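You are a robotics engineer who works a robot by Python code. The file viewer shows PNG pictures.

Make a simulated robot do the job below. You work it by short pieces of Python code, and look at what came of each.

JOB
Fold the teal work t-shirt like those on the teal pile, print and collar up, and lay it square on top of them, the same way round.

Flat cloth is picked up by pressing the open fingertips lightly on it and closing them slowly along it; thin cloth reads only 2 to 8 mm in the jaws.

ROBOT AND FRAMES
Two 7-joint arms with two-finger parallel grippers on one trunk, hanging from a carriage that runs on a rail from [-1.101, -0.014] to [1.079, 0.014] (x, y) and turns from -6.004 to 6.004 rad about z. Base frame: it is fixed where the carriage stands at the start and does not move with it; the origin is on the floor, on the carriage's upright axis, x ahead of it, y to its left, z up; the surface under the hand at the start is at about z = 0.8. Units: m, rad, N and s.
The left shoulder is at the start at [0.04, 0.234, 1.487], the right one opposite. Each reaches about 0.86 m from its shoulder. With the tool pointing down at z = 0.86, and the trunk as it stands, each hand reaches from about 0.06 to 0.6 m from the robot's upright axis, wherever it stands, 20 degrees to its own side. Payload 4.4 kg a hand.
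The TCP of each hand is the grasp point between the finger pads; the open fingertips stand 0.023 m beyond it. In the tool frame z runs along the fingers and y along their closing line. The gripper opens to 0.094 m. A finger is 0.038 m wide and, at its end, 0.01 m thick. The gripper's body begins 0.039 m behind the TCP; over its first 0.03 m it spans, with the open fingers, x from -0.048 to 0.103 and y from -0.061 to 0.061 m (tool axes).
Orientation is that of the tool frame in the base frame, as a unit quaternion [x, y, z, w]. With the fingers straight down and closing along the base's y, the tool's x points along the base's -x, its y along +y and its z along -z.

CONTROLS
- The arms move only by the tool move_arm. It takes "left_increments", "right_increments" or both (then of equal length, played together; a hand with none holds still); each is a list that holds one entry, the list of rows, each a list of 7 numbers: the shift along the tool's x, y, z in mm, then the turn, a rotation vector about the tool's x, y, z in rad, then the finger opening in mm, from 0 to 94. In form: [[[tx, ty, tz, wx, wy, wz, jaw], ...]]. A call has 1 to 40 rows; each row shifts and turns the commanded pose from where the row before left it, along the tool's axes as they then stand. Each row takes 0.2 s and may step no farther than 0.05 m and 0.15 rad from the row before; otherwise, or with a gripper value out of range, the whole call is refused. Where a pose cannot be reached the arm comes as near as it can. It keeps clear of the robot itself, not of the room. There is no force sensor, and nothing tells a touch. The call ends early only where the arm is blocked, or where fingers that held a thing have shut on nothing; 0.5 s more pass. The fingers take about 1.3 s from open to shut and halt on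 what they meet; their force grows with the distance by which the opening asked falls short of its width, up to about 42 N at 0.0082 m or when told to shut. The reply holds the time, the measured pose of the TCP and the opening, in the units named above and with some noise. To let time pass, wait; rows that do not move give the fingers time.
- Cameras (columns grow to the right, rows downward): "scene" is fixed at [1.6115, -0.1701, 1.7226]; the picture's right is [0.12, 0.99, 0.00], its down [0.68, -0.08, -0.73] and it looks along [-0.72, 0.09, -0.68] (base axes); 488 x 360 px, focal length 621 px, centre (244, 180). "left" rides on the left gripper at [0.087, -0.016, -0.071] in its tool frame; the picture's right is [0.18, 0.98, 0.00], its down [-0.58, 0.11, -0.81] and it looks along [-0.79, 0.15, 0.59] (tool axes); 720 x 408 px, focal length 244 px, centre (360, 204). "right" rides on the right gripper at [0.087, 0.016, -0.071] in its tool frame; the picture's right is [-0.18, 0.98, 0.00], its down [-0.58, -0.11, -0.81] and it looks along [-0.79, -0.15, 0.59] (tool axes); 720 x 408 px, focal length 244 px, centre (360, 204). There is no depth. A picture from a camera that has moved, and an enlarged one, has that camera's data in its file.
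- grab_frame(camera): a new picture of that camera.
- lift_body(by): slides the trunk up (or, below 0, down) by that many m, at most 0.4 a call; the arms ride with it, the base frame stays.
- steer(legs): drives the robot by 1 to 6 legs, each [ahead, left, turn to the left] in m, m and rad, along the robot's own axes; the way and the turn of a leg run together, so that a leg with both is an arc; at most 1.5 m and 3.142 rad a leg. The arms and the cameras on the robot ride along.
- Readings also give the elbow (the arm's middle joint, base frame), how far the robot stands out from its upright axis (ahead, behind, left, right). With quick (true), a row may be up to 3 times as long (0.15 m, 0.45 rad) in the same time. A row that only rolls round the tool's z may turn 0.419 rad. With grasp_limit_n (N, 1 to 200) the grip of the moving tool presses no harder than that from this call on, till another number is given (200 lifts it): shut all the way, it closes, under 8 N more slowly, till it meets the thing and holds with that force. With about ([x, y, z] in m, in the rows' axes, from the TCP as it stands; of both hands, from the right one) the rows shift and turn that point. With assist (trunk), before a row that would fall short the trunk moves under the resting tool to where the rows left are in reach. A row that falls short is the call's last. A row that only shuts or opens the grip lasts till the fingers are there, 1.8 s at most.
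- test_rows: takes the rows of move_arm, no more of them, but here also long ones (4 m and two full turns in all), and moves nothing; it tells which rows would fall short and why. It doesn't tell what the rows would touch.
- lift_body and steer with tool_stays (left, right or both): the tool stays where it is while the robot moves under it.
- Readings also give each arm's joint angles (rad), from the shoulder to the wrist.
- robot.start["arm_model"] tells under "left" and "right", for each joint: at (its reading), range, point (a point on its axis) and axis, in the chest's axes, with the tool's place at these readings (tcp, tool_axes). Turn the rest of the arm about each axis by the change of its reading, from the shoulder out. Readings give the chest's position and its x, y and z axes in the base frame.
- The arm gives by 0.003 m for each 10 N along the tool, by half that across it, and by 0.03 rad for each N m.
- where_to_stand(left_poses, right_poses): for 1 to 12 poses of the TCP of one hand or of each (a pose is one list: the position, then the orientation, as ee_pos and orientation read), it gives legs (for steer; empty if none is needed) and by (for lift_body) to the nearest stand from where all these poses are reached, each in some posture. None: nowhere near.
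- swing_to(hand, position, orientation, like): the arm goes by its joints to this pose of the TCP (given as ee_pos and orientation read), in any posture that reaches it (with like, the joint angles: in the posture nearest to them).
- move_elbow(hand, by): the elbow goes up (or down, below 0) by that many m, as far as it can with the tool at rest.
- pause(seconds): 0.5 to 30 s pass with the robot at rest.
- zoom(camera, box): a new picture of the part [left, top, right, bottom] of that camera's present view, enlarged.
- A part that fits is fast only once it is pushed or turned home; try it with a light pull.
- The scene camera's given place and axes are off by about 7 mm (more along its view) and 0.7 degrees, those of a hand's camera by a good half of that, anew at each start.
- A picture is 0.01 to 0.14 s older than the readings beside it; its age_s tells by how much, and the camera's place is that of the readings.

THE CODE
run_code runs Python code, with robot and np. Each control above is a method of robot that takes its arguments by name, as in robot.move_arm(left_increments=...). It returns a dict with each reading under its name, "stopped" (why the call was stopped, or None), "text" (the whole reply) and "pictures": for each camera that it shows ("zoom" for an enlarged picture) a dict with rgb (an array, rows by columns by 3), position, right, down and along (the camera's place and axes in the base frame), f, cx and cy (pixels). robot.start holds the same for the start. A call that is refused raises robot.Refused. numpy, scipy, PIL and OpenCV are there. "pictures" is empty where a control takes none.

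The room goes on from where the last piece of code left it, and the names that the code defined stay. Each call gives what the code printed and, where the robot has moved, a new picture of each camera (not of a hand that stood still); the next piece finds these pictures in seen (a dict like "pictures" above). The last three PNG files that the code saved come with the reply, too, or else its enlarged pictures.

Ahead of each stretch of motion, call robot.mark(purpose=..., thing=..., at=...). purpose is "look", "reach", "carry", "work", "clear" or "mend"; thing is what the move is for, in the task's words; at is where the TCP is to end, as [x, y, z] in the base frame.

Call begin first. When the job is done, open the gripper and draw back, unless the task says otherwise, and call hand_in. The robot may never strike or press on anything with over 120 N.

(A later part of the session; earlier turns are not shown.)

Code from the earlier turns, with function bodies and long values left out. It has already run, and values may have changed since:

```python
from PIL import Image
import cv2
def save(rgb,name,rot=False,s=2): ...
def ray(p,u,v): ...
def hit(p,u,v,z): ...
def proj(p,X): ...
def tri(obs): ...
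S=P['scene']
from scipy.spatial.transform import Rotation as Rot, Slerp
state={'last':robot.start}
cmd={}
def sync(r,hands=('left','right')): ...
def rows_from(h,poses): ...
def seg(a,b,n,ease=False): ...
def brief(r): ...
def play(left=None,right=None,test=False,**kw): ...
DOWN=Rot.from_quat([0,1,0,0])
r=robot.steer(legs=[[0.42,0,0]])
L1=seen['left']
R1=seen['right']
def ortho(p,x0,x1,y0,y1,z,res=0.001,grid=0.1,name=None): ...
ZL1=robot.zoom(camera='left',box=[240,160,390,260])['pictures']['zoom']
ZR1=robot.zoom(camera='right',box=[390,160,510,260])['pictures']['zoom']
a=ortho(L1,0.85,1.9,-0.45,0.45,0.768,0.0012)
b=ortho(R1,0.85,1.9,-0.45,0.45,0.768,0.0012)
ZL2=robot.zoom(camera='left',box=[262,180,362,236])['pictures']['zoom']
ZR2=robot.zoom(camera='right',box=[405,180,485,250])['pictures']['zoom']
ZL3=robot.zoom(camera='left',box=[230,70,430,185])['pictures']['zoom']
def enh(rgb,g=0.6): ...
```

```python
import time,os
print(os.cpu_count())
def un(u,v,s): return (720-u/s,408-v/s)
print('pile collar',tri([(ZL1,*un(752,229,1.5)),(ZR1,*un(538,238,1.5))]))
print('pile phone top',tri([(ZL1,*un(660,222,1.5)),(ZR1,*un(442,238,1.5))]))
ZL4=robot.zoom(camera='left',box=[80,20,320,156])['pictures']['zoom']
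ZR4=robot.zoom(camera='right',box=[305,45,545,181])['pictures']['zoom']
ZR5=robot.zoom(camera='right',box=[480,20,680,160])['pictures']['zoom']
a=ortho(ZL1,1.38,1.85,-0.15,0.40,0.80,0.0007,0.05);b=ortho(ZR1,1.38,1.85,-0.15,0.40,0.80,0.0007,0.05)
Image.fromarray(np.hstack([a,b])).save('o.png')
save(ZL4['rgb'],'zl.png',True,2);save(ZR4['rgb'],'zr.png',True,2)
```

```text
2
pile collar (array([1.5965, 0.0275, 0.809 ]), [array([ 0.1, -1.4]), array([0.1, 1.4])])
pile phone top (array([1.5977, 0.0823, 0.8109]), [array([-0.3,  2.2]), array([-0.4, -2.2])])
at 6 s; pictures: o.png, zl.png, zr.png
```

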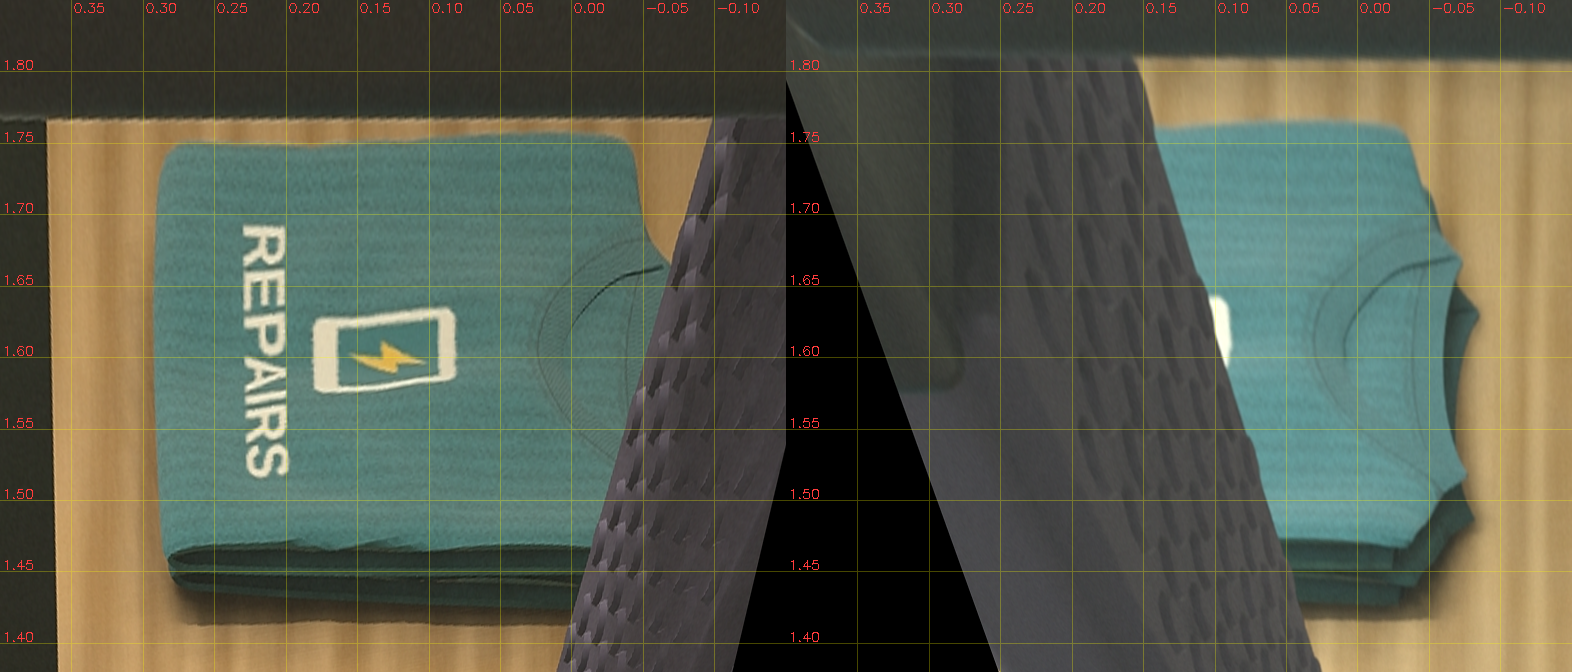

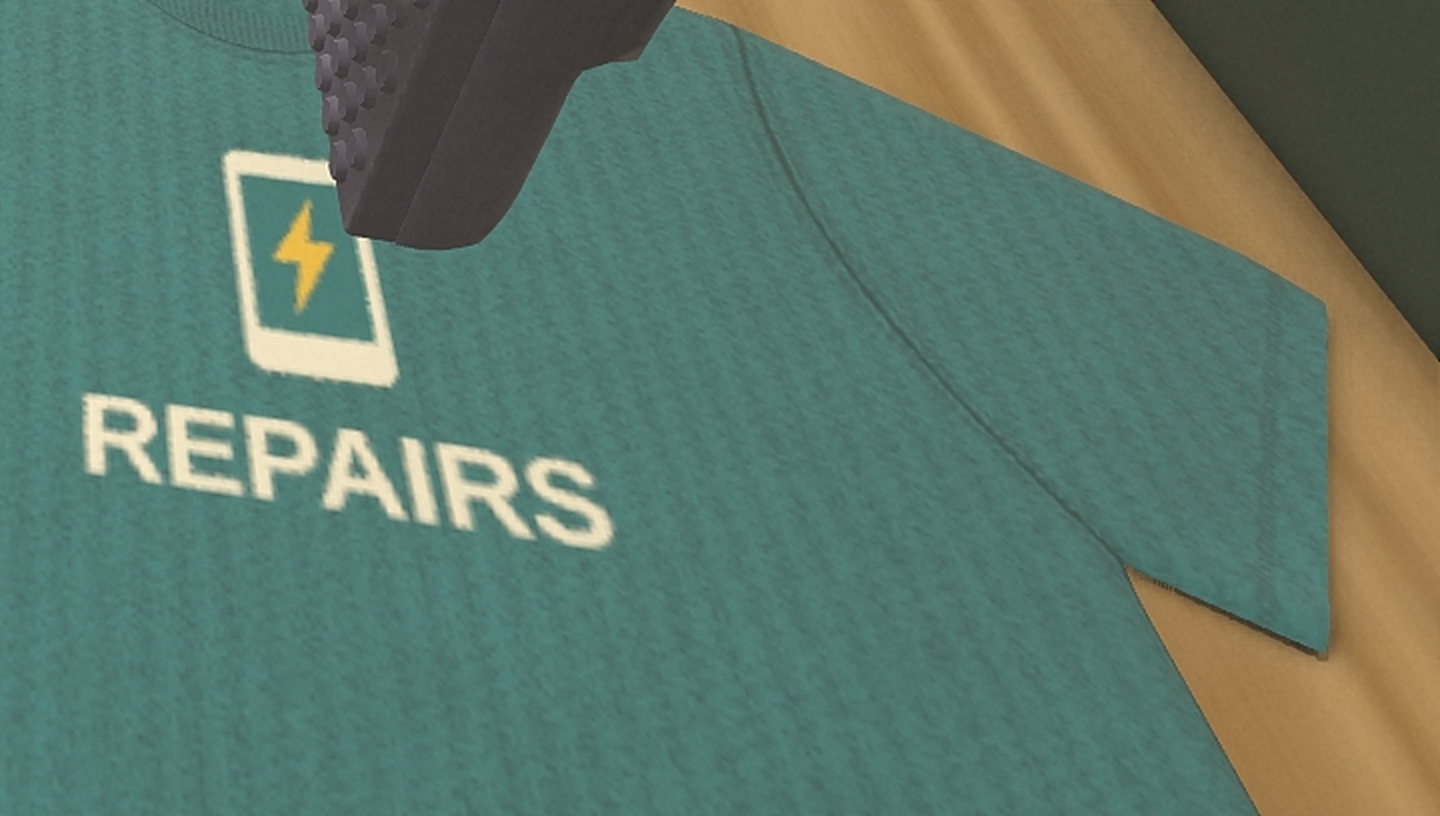

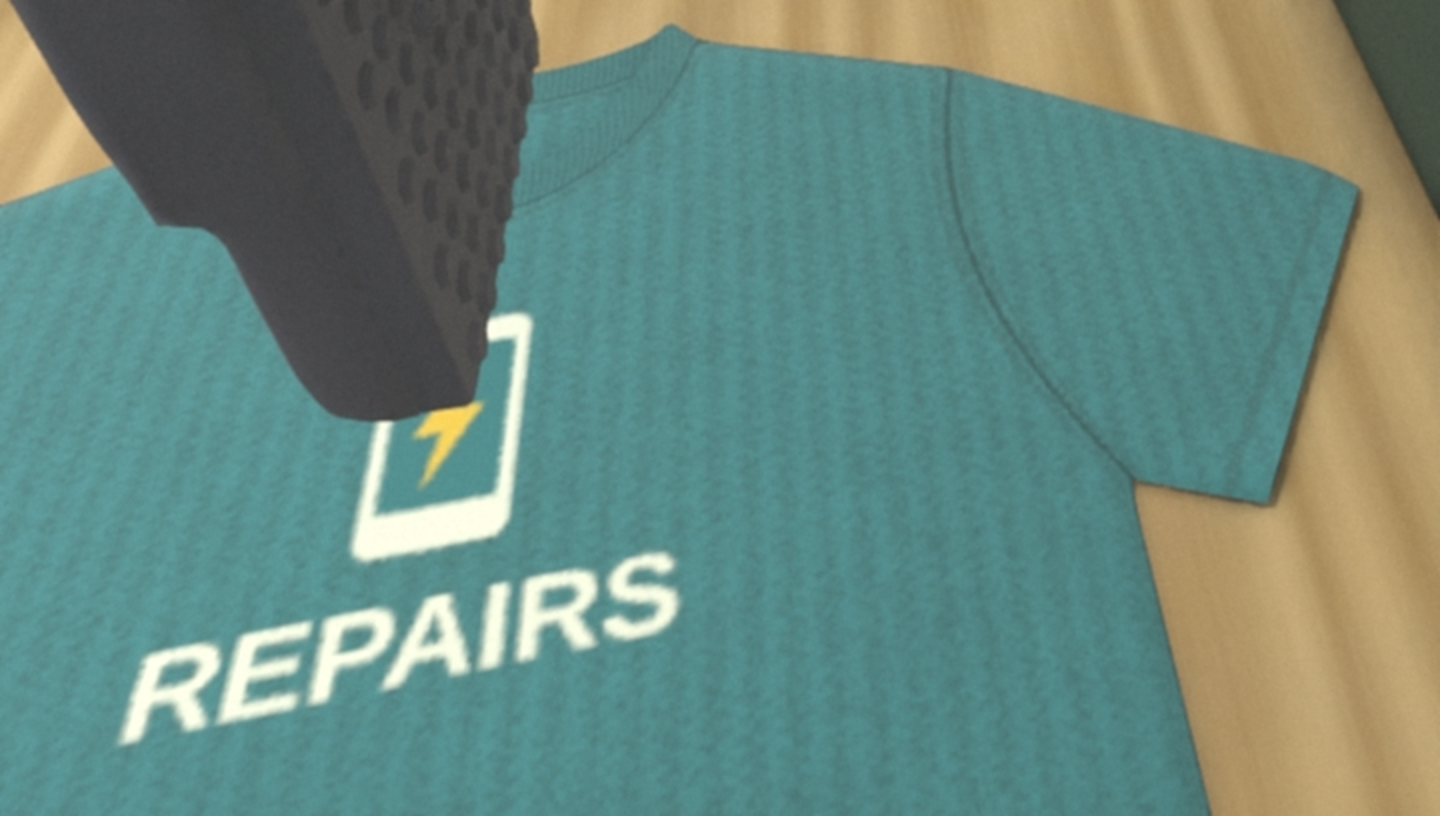

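```python
for n,a,b in [('armpit',(1125,566),(1134,481)),('slv low',(1326,655),(1270,503)),('tip',(1327,306),(1359,187)),('bolt',(297,313),(421,488)),('shoulder',(736,27),(948,69))]:
    print(n,tri([(ZL4,*un(*a,2)),(ZR4,*un(*b,2))]))
print('neck+',hit(ZL3,*un(893,52,2),0.768),'shoulder+',hit(ZL3,*un(570,117,2),0.768),'pit+',hit(ZL3,*un(355,620,2),0.768))
print('neck-',hit(ZR4,*un(672,25,2),0.768))
def plane(p,a,b):
    o,d1=ray(p,*a);o,d2=ray(p,*b);n=np.cross(d1,d2);n/=np.linalg.norm(n);return n,n@o
pl=[plane(S,(89.5,0),(53.5,359)),plane(R1,(163,0),(331,250)),plane(L1,(0,137),(148,256))]
for x in (0.6,1.0,1.4):
    A=np.array([n[1:] for n,c in pl]);b=np.array([c-n[0]*x for n,c in pl]);print('wall line',x,np.linalg.lstsq(A,b,rcond=None)[0])
def orient(az,tilt=0.0):
    # az: base azimuth of tool x (camera side); tilt: turn about tool x
    return Rot.from_euler('z',az-np.pi)*DOWN*Rot.from_rotvec([tilt,0,0])
for yy in (0.17,-0.12):
  w=robot.where_to_stand(left_poses=[[0.69,yy,0.79,*orient(np.pi).as_quat()],[0.69,yy*0.0,1.05,*orient(np.pi).as_quat()]],right_poses=[[1.31,yy,0.79,*orient(0).as_quat()],[1.31,0,1.05,*orient(0).as_quat()]])
  print(w['text'])
```

```text
armpit (array([ 1.0818, -0.2245,  0.7778]), [array([-0.5, -2.5]), array([0.3, 2. ])])
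slv low (array([ 1.0639, -0.2726,  0.7774]), [array([-0.7, -2.7]), array([0.4, 2.1])])
tip (array([ 1.203 , -0.3543,  0.7768]), [array([-0.1, -0.6]), array([0. , 0.4])])
bolt (array([1.123 , 0.0364, 0.7841]), [array([-0. , -0.1]), array([-0.1, -0. ])])
shoulder (array([ 1.3091, -0.1773,  0.781 ]), [array([-0. ,  0.2]), array([-0.1, -0.2])])
neck+ [1.3765 0.1136 0.768 ] shoulder+ [1.3095 0.2491 0.768 ] pit+ [1.0716 0.2818 0.768 ]
neck- [ 1.3825 -0.0386  0.768 ]
wall line 0.6 [-0.3828  0.9538]
wall line 1.0 [-0.3784  0.9554]
wall line 1.4 [-0.374   0.9569]
legs: [[0.5904, 0.0079, 0.0]]
by: -0.4
legs: [[0.4552, 0.006, 0.0]]
by: -0.3
at 6 s; pictures: scene
```

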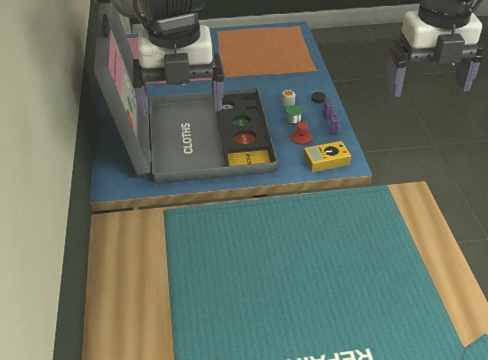

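```python
from scipy.optimize import least_squares
AM=robot.start['arm_model']
def rotm(a,t):
    K=np.array([[0,-a[2],a[1]],[a[2],0,-a[0]],[-a[1],a[0],0]]);return np.eye(3)+np.sin(t)*K+(1-np.cos(t))*K@K
MD={h:dict(at=np.array(m['at']),rng=np.array(m['range']),P=np.array(m['point']),A=np.array(m['axis'])/np.linalg.norm(m['axis'],axis=1)[:,None],tcp=np.array(m['tcp']),T=Rot.from_matrix(np.array(m['tool_axes']).T).as_matrix()) for h,m in AM.items()}
def fk(h,q):
    m=MD[h];Rm=np.eye(3);t=np.zeros(3);pts=[];axs=[]
    for i in range(7):
        pts.append(Rm@m['P'][i]+t);axs.append(Rm@m['A'][i])
        Ri=rotm(m['A'][i],q[i]-m['at'][i]); ti=m['P'][i]-Ri@m['P'][i]
        t=Rm@ti+t;Rm=Rm@Ri
    return Rm@m['tcp']+t,Rm@m['T'],np.array(pts),np.array(axs)
def tochest(stand,p,Rr):
    x,y,hd,z=stand;Rz=Rot.from_euler('z',hd).as_matrix()
    return Rz.T@(np.array(p)-[x,y,z]),Rz.T@Rr.as_matrix()
def toworld(stand,p):
    x,y,hd,z=stand;return Rot.from_euler('z',hd).apply(p)+[x,y,z]
def ik(h,stand,p,Rr,q0,margin=0.04,it=80):
    pc,Rc=tochest(stand,p,Rr);m=MD[h];lo=m['rng'][:,0]+margin;hi=m['rng'][:,1]-margin
    q=np.clip(np.array(q0,float),lo,hi)
    for k in range(it):
        pp,RR,pts,axs=fk(h,q)
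        e=np.r_[pc-pp,0.25*Rot.from_matrix(Rc@RR.T).as_rotvec()]
        if np.linalg.norm(e)<2e-4: break
        J=np.vstack([np.cross(axs,pp-pts).T,0.25*axs.T])
        free=np.ones(7,bool)
        for _ in range(3):
            Jf=J*free;dq=Jf.T@np.linalg.solve(Jf@Jf.T+4e-4*np.eye(6),e)
            bad=((q<=lo+1e-6)&(dq<0))|((q>=hi-1e-6)&(dq>0))
            if not bad.any(): break
            free&=~bad
        dq*=min(1,0.3/(np.abs(dq).max()+1e-9));q=np.clip(q+dq,lo,hi)
    return q,np.linalg.norm(e),toworld(stand,pts[3])
seeds={h:[MD[h]['at']]+[np.array([a,b,-c,1.3,0.3,-1.0,e]) for a,b,c in((0.8,0.0,0.8),(1.2,0.3,1.4),(0.0,0.8,1.2)) for e in(-1.5,1.5)] for h in('left','right')}
def best(h,stand,p,Rr):
    o=None
    for s in seeds[h]:
        r_=ik(h,stand,p,Rr,s,it=40)
        if o is None or r_[1]<o[1]: o=r_
        if o[1]<1e-3: break
    return o
r=state['last'];st=(0.4105,0.0056,-0.005,1.6264)
for h in('left','right'):
    pp,RR,pts,_=fk(h,r[h+'_joint angles']);print(toworld(st,pp),r[h+'_ee_pos'],toworld(st,pts[3]))
# drape over the pile: far hand x=1.715, near hand x=1.495
def tiltx(Rr,t): return Rot.from_rotvec([t,0,0])*Rr
t0=time.time()
for far,near in(('left','right'),('right','left')):
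  for hd in (-20,-10,0,10,20,30,40):
    for zc in (1.15,1.3,1.45):
        st=(1.075,0.014,np.radians(hd),zc);s=''
        for y,z,t in((-0.06,1.2,0),(0.1,1.0,-0.2),(0.275,0.84,-0.4)):
            a=best(far,st,[1.715,y,z],tiltx(orient(np.pi),t));b=best(near,st,[1.495,y,z],tiltx(orient(np.pi),t))
            s+=' | %3.0f %3.0f'%(a[1]*1000,b[1]*1000)
        print('far',far,hd,zc,s)
print(time.time()-t0)
```

```text
[0.8693 0.1926 1.2198] [0.8687, 0.1949, 1.2197] [0.6122 0.3852 1.3194]
[ 0.8672 -0.1759  1.2196] [0.8681, -0.1747, 1.2198] [ 0.5709 -0.2589  1.2721]
far left -20 1.15  |   0   0 |   0   1 |   0 175
far left -20 1.3  |   0   0 |   0   0 |   0 185
far left -20 1.45  |   0   0 |   0  10 |   3 204
far left -10 1.15  |   0   0 |   0   0 |   0 131
far left -10 1.3  |   0   0 |   0   0 |   0 133
far left -10 1.45  |   0   0 |   0   0 |  27 165
far left 0 1.15  |   4   0 |   0   0 |   0  72
far left 0 1.3  |   0   0 |   0   0 |   0  91
far left 0 1.45  |   0   0 |   0   0 |  58 128
far left 10 1.15  |  42   0 |   0   0 |   0  12
far left 10 1.3  |  21   0 |   0   0 |  14  41
far left 10 1.45  |  23   0 |  11   0 |  85  90
far left 20 1.15  |  91   0 |   0   0 |   4   0
far left 20 1.3  |  77   0 |   4   0 |  46   0
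far left 20 1.45  |  78   0 |  42   0 | 115  56
far left 30 1.15  | 146   0 |  39   0 |  39   0
far left 30 1.3  | 134   0 |  48   0 |  81   0
far left 30 1.45  | 138   0 |  82   0 | 145  28
far left 40 1.15  | 196   0 |  99   0 |  73   0
far left 40 1.3  | 195  28 | 106   0 | 110   0
far left 40 1.45  | 211  22 | 131   0 | 171   2
far right -20 1.15  |  29   0 | 102   0 | 251   0
far right -20 1.3  |   7   0 | 112   0 | 283   0
far right -20 1.45  |   9   0 | 132   0 | 300   0
far right -10 1.15  |   0   0 |  44   0 | 191   0
far right -10 1.3  |   0   0 |  54   0 | 217   0
far right -10 1.45  |   0   0 |  84   0 | 259   0
far right 0 1.15  |   0   0 |   0   0 | 136   0
far right 0 1.3  |   0   0 |   8   0 | 165   0
far right 0 1.45  |   0   0 |  44   0 | 214   0
far right 10 1.15  |   0   0 |   0   0 |  87   0
far right 10 1.3  |   0   0 |   0   0 | 121   0
far right 10 1.45  |   0   0 |  14   0 | 178   0
far right 20 1.15  |   0   0 |   0   0 |  49   0
far right 20 1.3  |   0   0 |   0   0 |  90   0
far right 20 1.45  |   0   0 |   0   0 | 155   0
far right 30 1.15  |   0  20 |   0   0 |  18   0
far right 30 1.3  |   0  29 |   0   0 |  59   0
far right 30 1.45  |   0  27 |   0   0 | 124   0
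far right 40 1.15  |   0  69 |   0   0 |   0   0
far right 40 1.3  |   0  87 |   0   0 |  26   0
far right 40 1.45  |   0  79 |   0   0 |  94  18
6.653111219406128
at 6 s; pictures: none, as the robot has not moved
```

```python
robot.mark(purpose='reach',thing='teal t-shirt, fold line of its first side',at=[1.31,0.17,0.79])
r=robot.steer(legs=[[0.59,0.011,0]]); sync(r); brief(r)
L2=robot.grab_frame(camera='left')['pictures']['left'];R2=robot.grab_frame(camera='right')['pictures']['right']
ZL6=robot.zoom(camera='left',box=[130,0,430,170])['pictures']['zoom']
ZR6=robot.zoom(camera='right',box=[400,0,700,170])['pictures']['zoom']
a=ortho(L2,1.38,1.85,-0.15,0.40,0.805,0.0007,0.05);b=ortho(R2,1.38,1.85,-0.15,0.40,0.805,0.0007,0.05)
Image.fromarray(np.hstack([a,b])).save('o.png')
save(ZL6['rgb'],'zl.png',True,2);save(ZR6['rgb'],'zr.png',True,2)
```

```text
t 9.6 stopped None
left [1.4796, 0.209, 1.2197] [-0.007, 1.0, -0.001, 0.0] open 0.0941 elbow [1.219, 0.397, 1.32] q [0.407, 0.45, -0.632, 1.798, 0.618, -1.84, 0.693]
right [1.4846, -0.1607, 1.2198] [-0.006, 1.0, 0.0, -0.001] open 0.0941 elbow [1.19, -0.249, 1.272] q [0.251, 0.099, -0.251, 1.792, 0.173, -2.009, 0.295]
base [1.0244, 0.0142, 0.015] chest [1.0244, 0.0129, 1.6264] out [0.51, 0.09, 0.46, 0.32]
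at 10 s; pictures: scene, right, left, o.png, zl.png, zr.png
```

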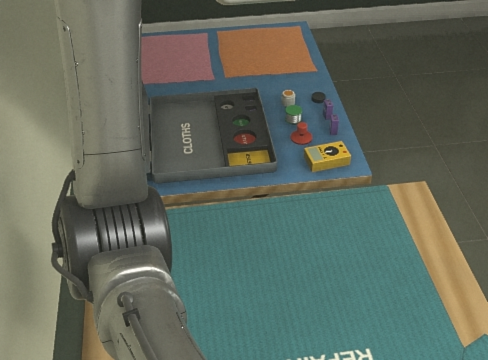

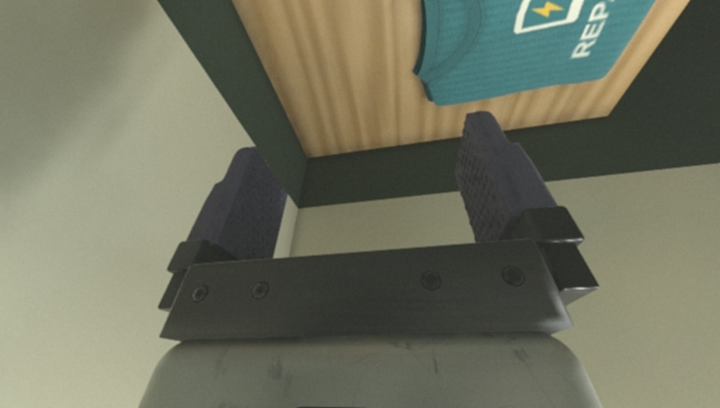

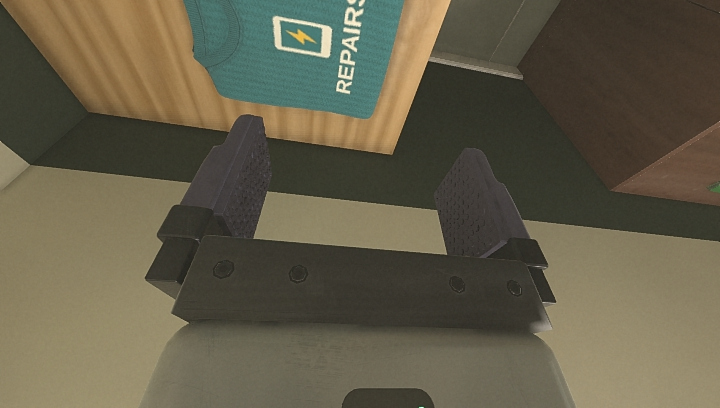

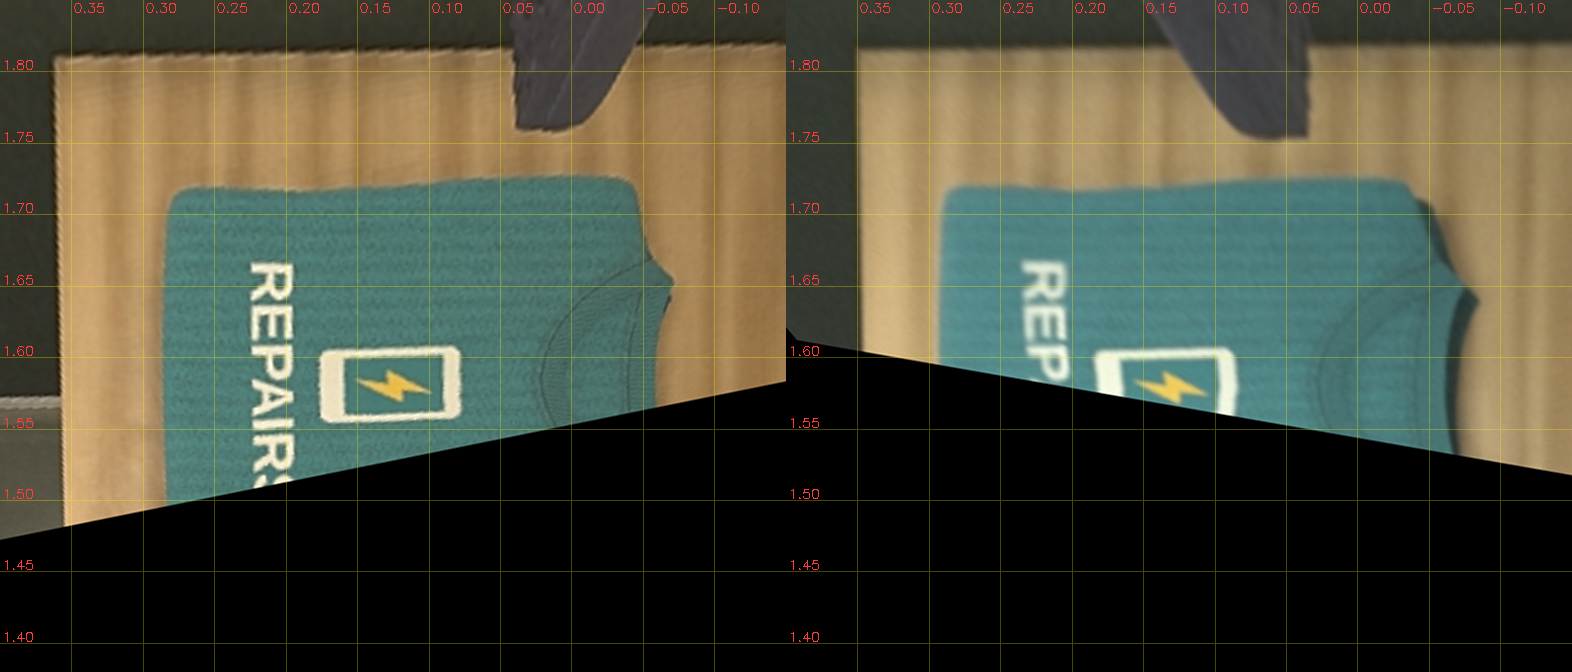

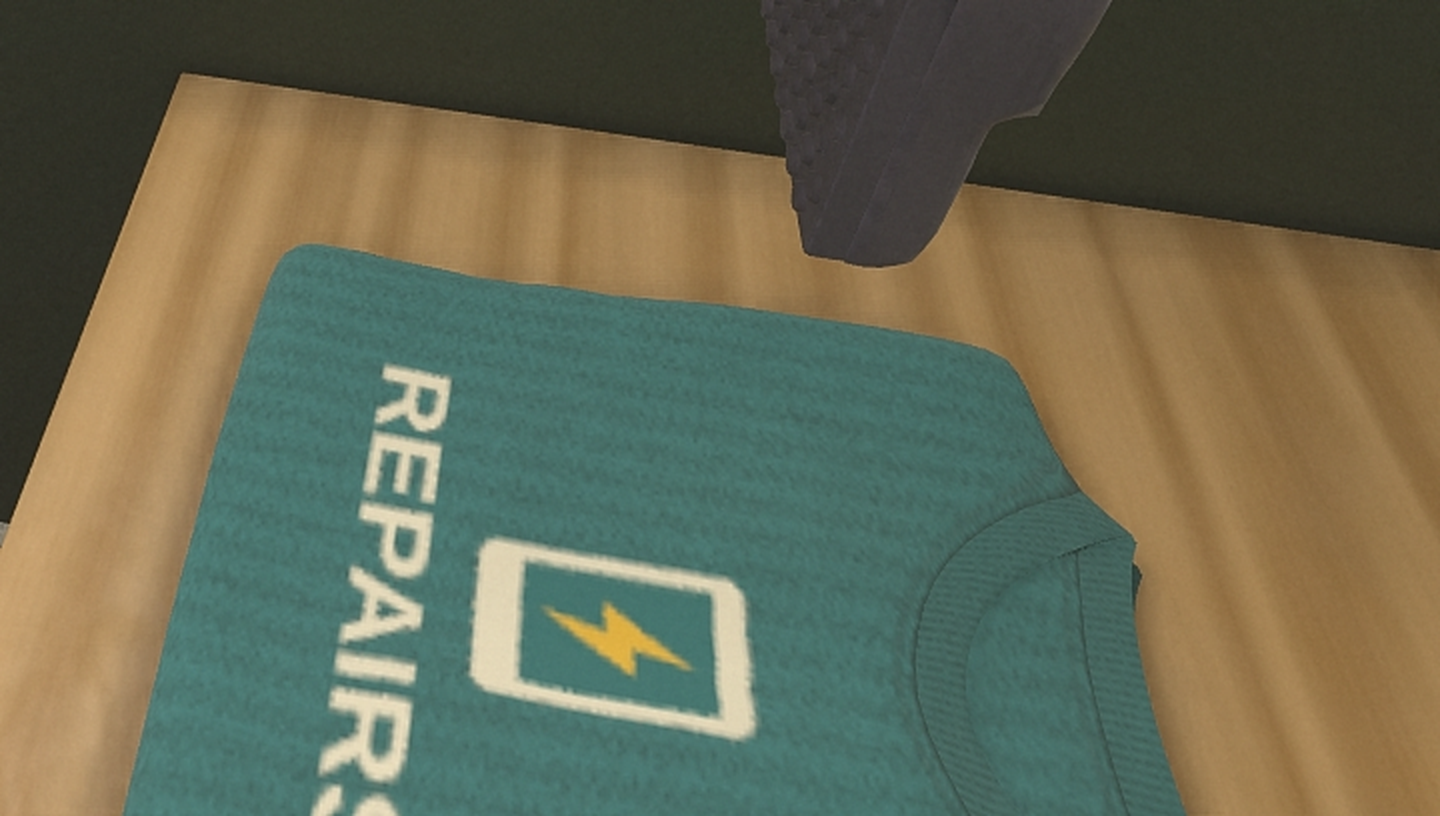

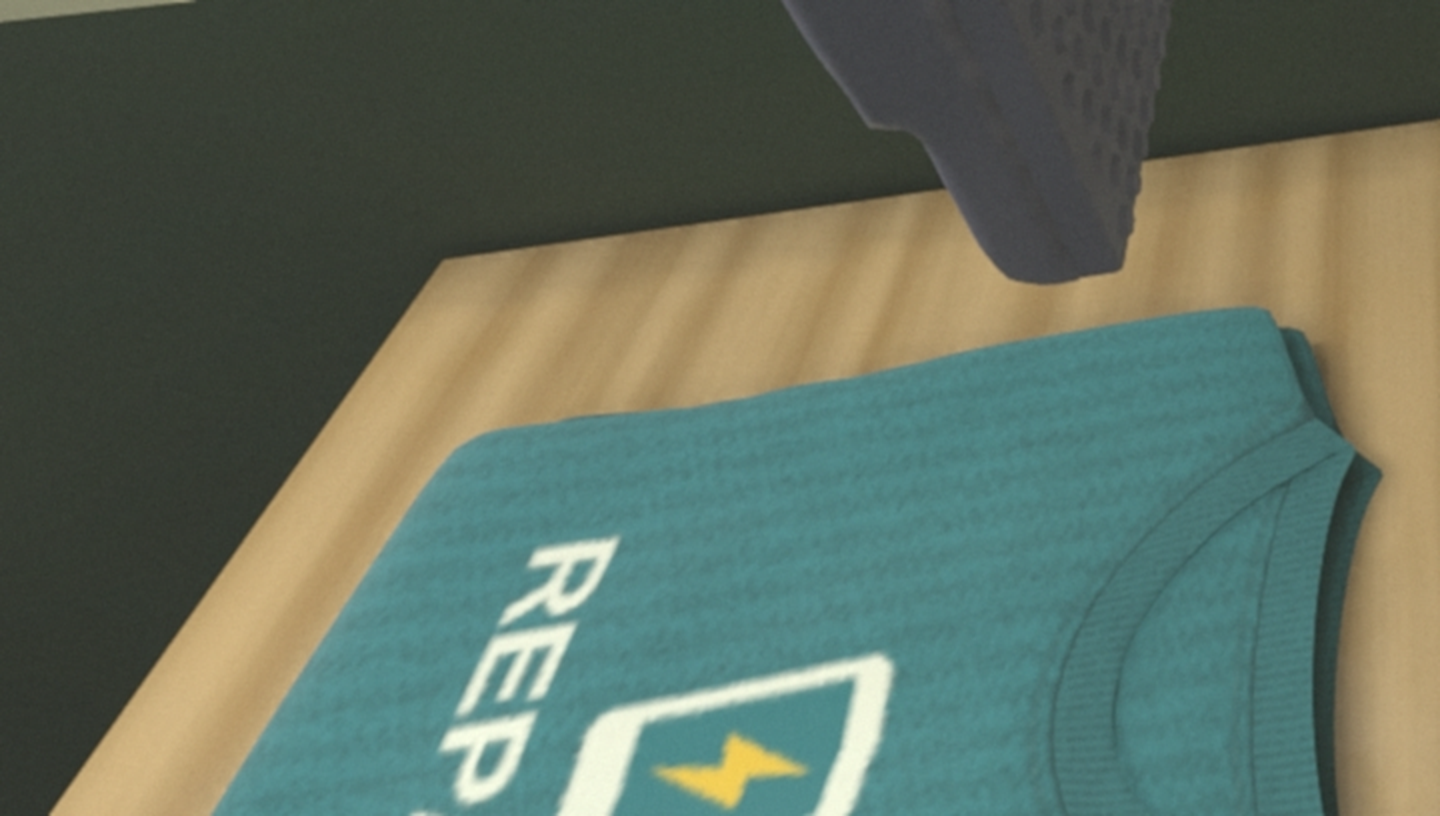

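```python
r=robot.steer(legs=[[0,0,1.568]]); sync(r); brief(r)
r=robot.lift_body(by=-0.07); sync(r); brief(r)
def stand():
    r=state['last'];c=r['chest position'];ax=np.array(r['chest axes']);return (c[0],c[1],r['robot x, y, heading'][2],c[2])
print(stand())
```

```text
t 13.8 stopped None
left [0.8124, 0.4613, 1.2199] [0.724, -0.69, 0.0, -0.001] open 0.0941 elbow [0.634, 0.194, 1.32] q [0.407, 0.452, -0.632, 1.798, 0.618, -1.84, 0.693]
right [1.1817, 0.479, 1.2199] [0.724, -0.69, 0.001, 0.001] open 0.0941 elbow [1.28, 0.187, 1.272] q [0.251, 0.099, -0.251, 1.792, 0.171, -2.009, 0.297]
base [1.0234, 0.0137, 1.618] chest [1.0243, 0.0129, 1.6264] out [0.51, 0.09, 0.46, 0.32]
t 15.2 stopped None
left [0.8125, 0.462, 1.1505] [0.724, -0.69, 0.0, -0.001] open 0.0941 elbow [0.634, 0.195, 1.25] q [0.407, 0.452, -0.63, 1.798, 0.616, -1.84, 0.693]
right [1.1821, 0.479, 1.1505] [0.723, -0.691, 0.0, 0.0] open 0.0941 elbow [1.281, 0.187, 1.203] q [0.251, 0.101, -0.251, 1.794, 0.173, -2.009, 0.297]
base [1.0234, 0.0137, 1.617] chest [1.0244, 0.013, 1.5567] out [0.51, 0.09, 0.46, 0.32]
(1.0244, 0.013, 1.617, 1.5567)
at 15 s; pictures: scene, right, left
```

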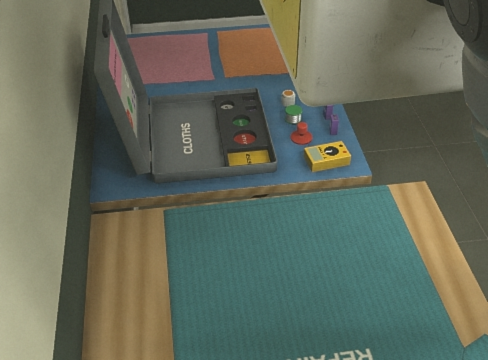

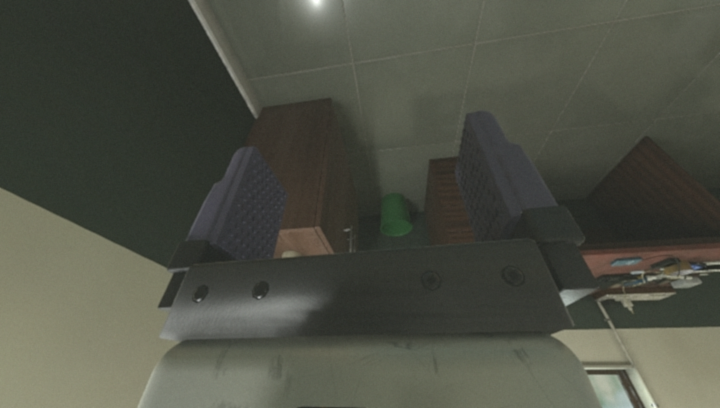

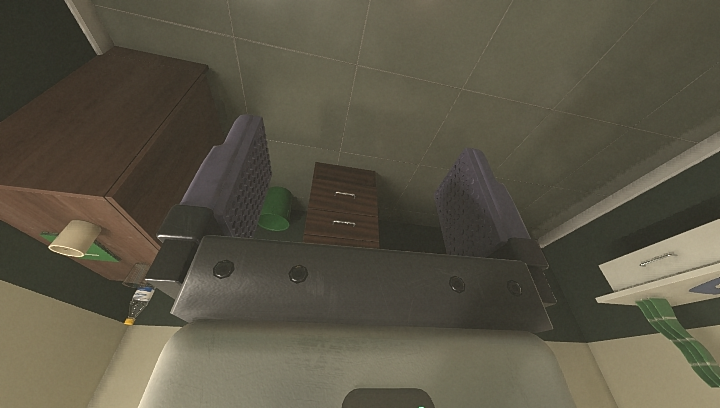

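```python
AZ=0.0225
RL=orient(np.pi+AZ);RR_=orient(AZ)
def yc(x): return 0.021+AZ*(x-0.667)
pl=seg(cmd['left'],([0.69,yc(0.69)+0.142,0.90],RL,56),13,True)
pr=seg(cmd['right'],([1.305,yc(1.305)+0.142,0.90],RR_,56),13,True)
t=play(pl,pr,test=True)
print(t.keys())
```

```text
every row is in reach
dict_keys(['stopped', 'text', 'every row is in reach', 'pictures'])
at 15 s; pictures: scene
```

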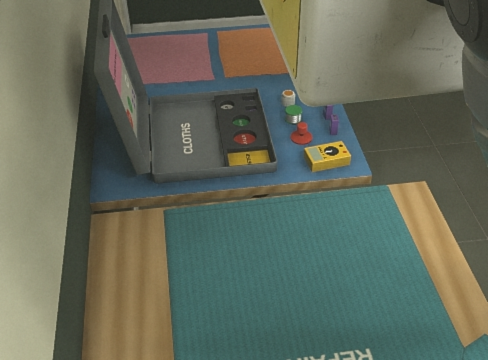

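```python
pl=seg(cmd['left'],([0.69,yc(0.69)+0.142,0.90],RL,56),14,True)
pr=seg(cmd['right'],([1.305,yc(1.305)+0.142,0.90],RR_,56),14,True)
r=play(pl,pr);brief(r)
L3=robot.grab_frame(camera='left')['pictures']['left'];R3=robot.grab_frame(camera='right')['pictures']['right'];S3=robot.grab_frame(camera='scene')['pictures']['scene']
save(L3['rgb'],'l.png',True);save(R3['rgb'],'r.png',True)
a=ortho(L3,0.6,1.1,-0.15,0.40,0.768,0.0007,0.05);b=ortho(R3,0.92,1.42,-0.15,0.40,0.768,0.0007,0.05)
Image.fromarray(np.hstack([a[:714],b[:714]])).save('o.png')
```

```text
t 18.6 stopped None
left [0.6903, 0.1626, 0.8995] [-0.012, 1.0, -0.001, 0.001] open 0.0554 elbow [0.513, 0.029, 1.301] q [-0.051, 0.902, -1.138, 1.663, 0.396, -0.834, -0.571]
right [1.3061, 0.1764, 0.9] [1.0, 0.011, 0.001, -0.001] open 0.0551 elbow [1.481, -0.011, 1.265] q [-0.367, 0.681, -0.674, 1.703, 0.283, -0.995, -0.806]
base [1.0234, 0.0137, 1.617] chest [1.0244, 0.0129, 1.5564] out [0.29, 0.12, 0.59, 0.54]
at 19 s; pictures: scene, right, left, l.png, r.png, o.png
```

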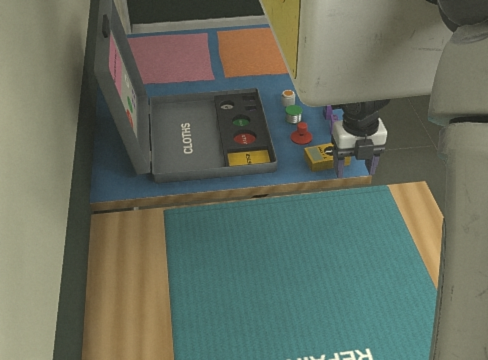

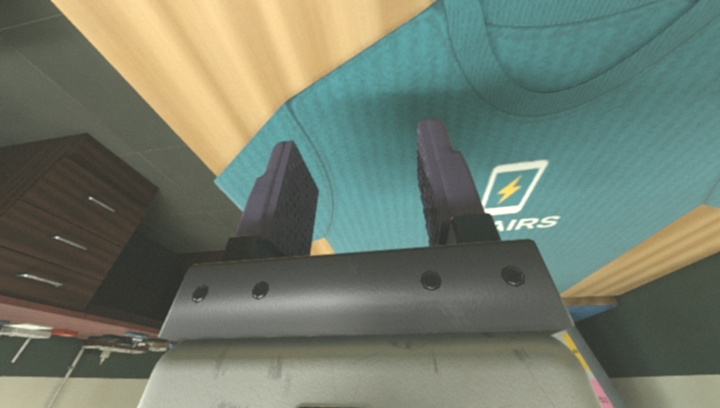

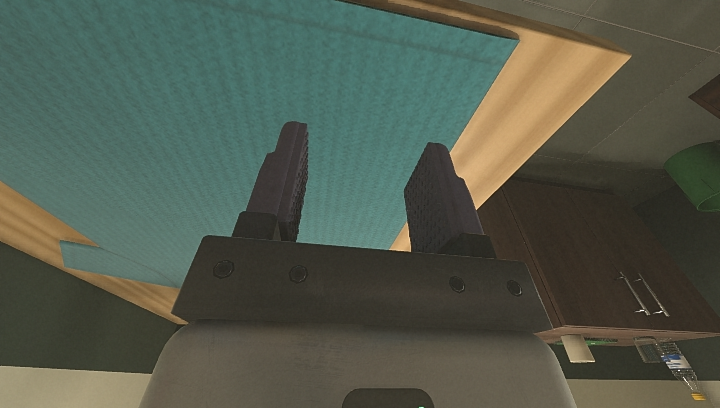

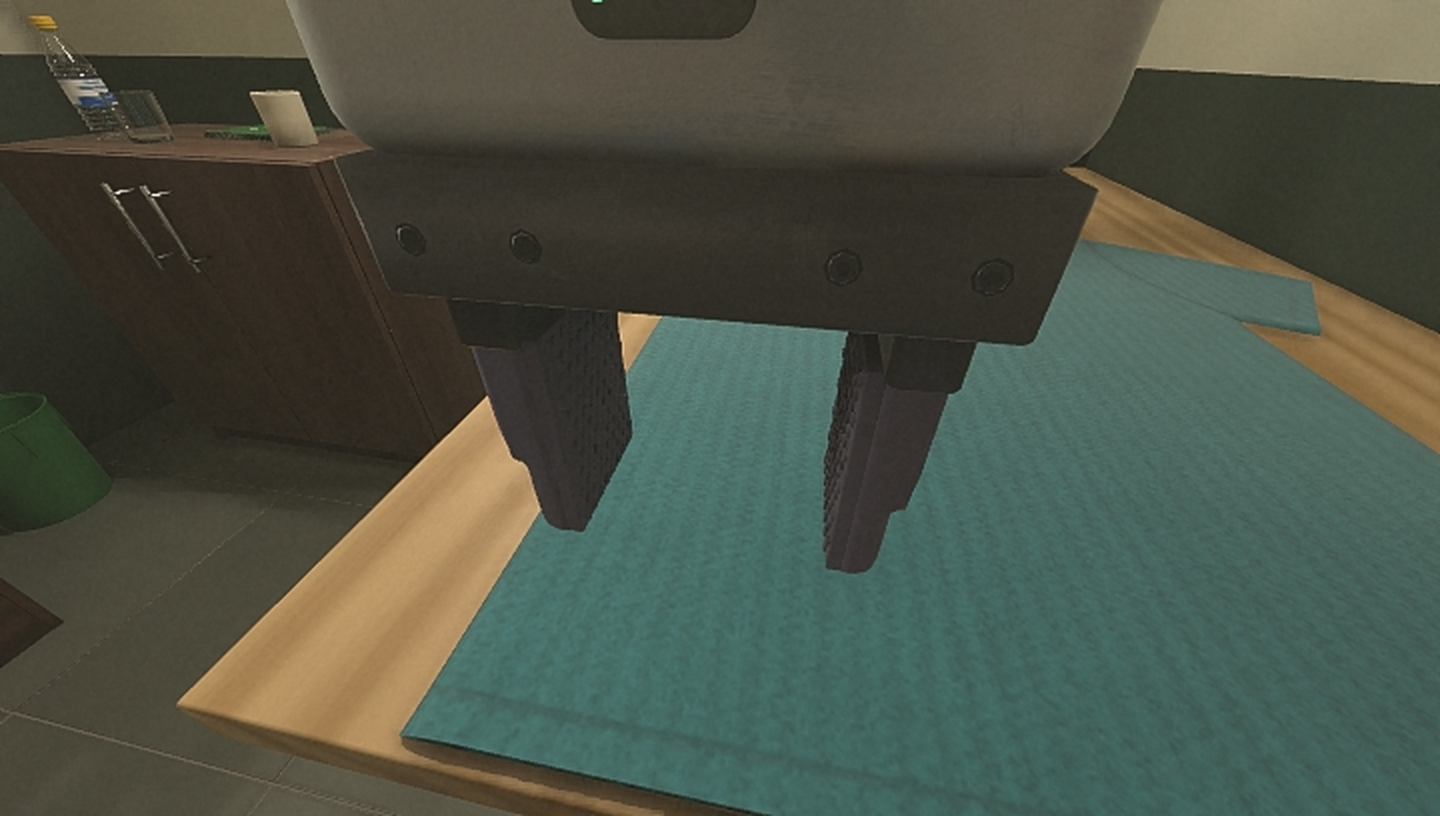

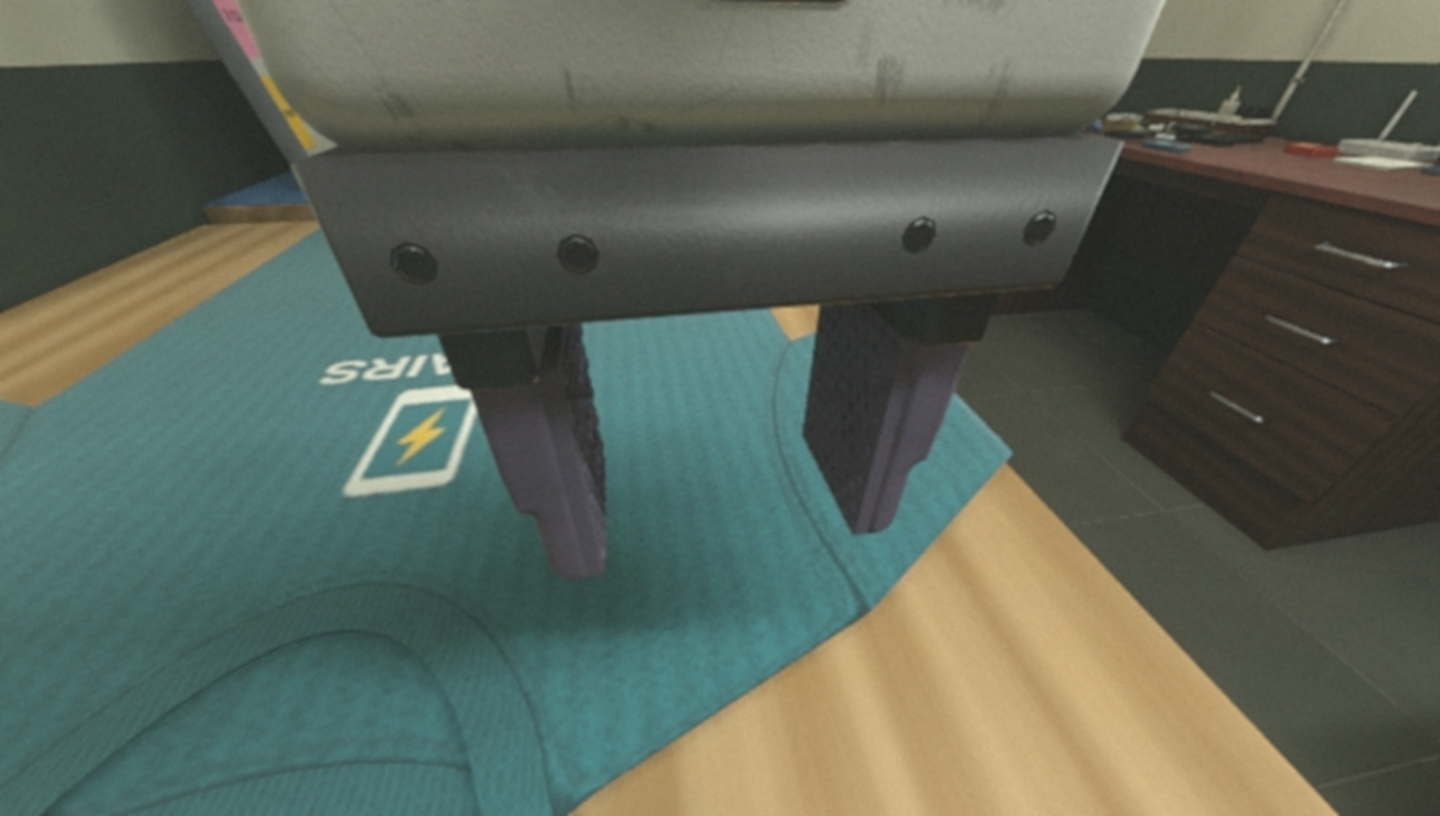

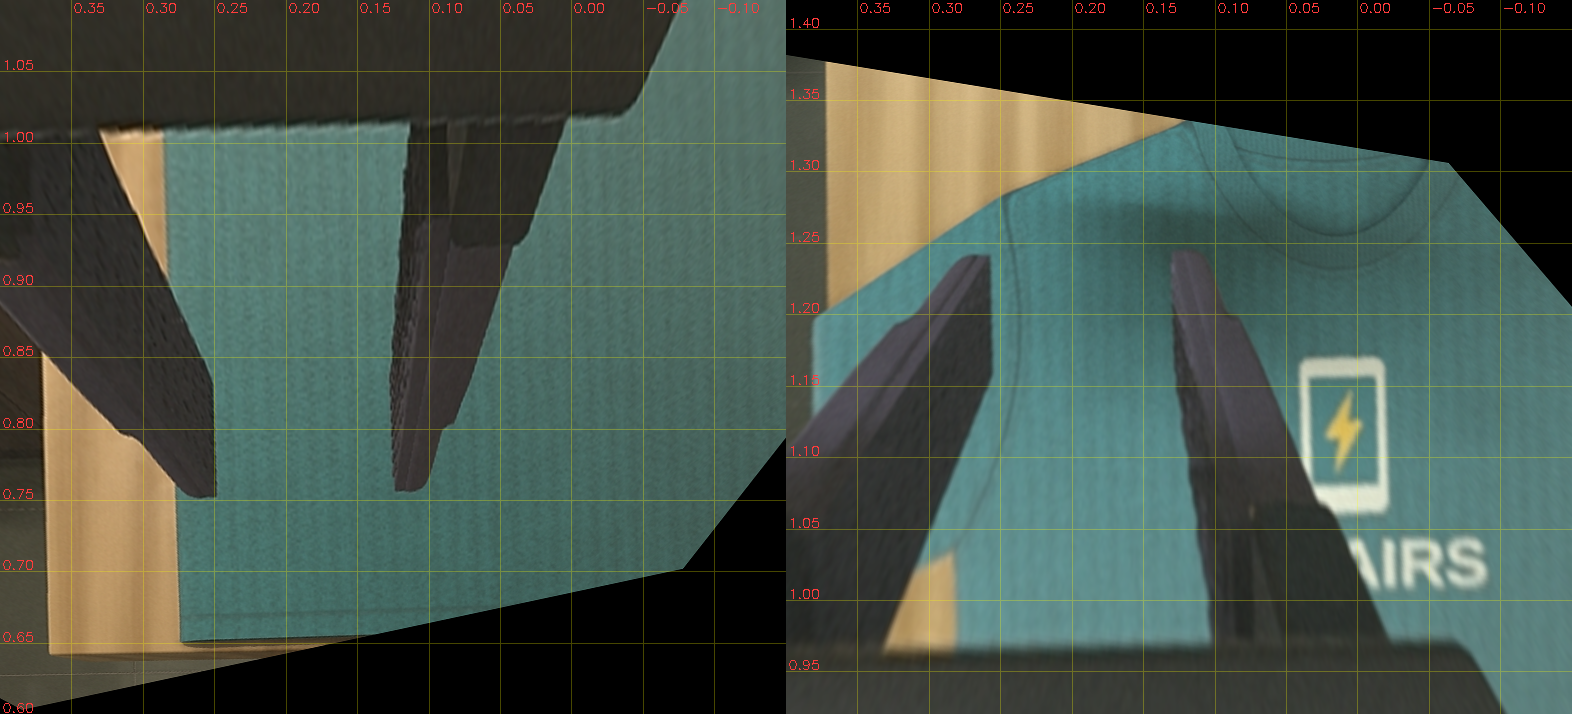

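```python
ZR7=robot.zoom(camera='right',box=[440,100,720,258])['pictures']['zoom']
ZL7=robot.zoom(camera='left',box=[440,0,650,119])['pictures']['zoom']
ZL8=robot.zoom(camera='left',box=[30,200,200,296])['pictures']['zoom']
save(ZR7['rgb'],'zr.png',False,2);save(enh(ZL7['rgb']),'zl.png',False,2);save(ZL8['rgb'],'zl2.png',False,2)
```

```text
at 19 s; pictures: zr.png, zl.png, zl2.png
```

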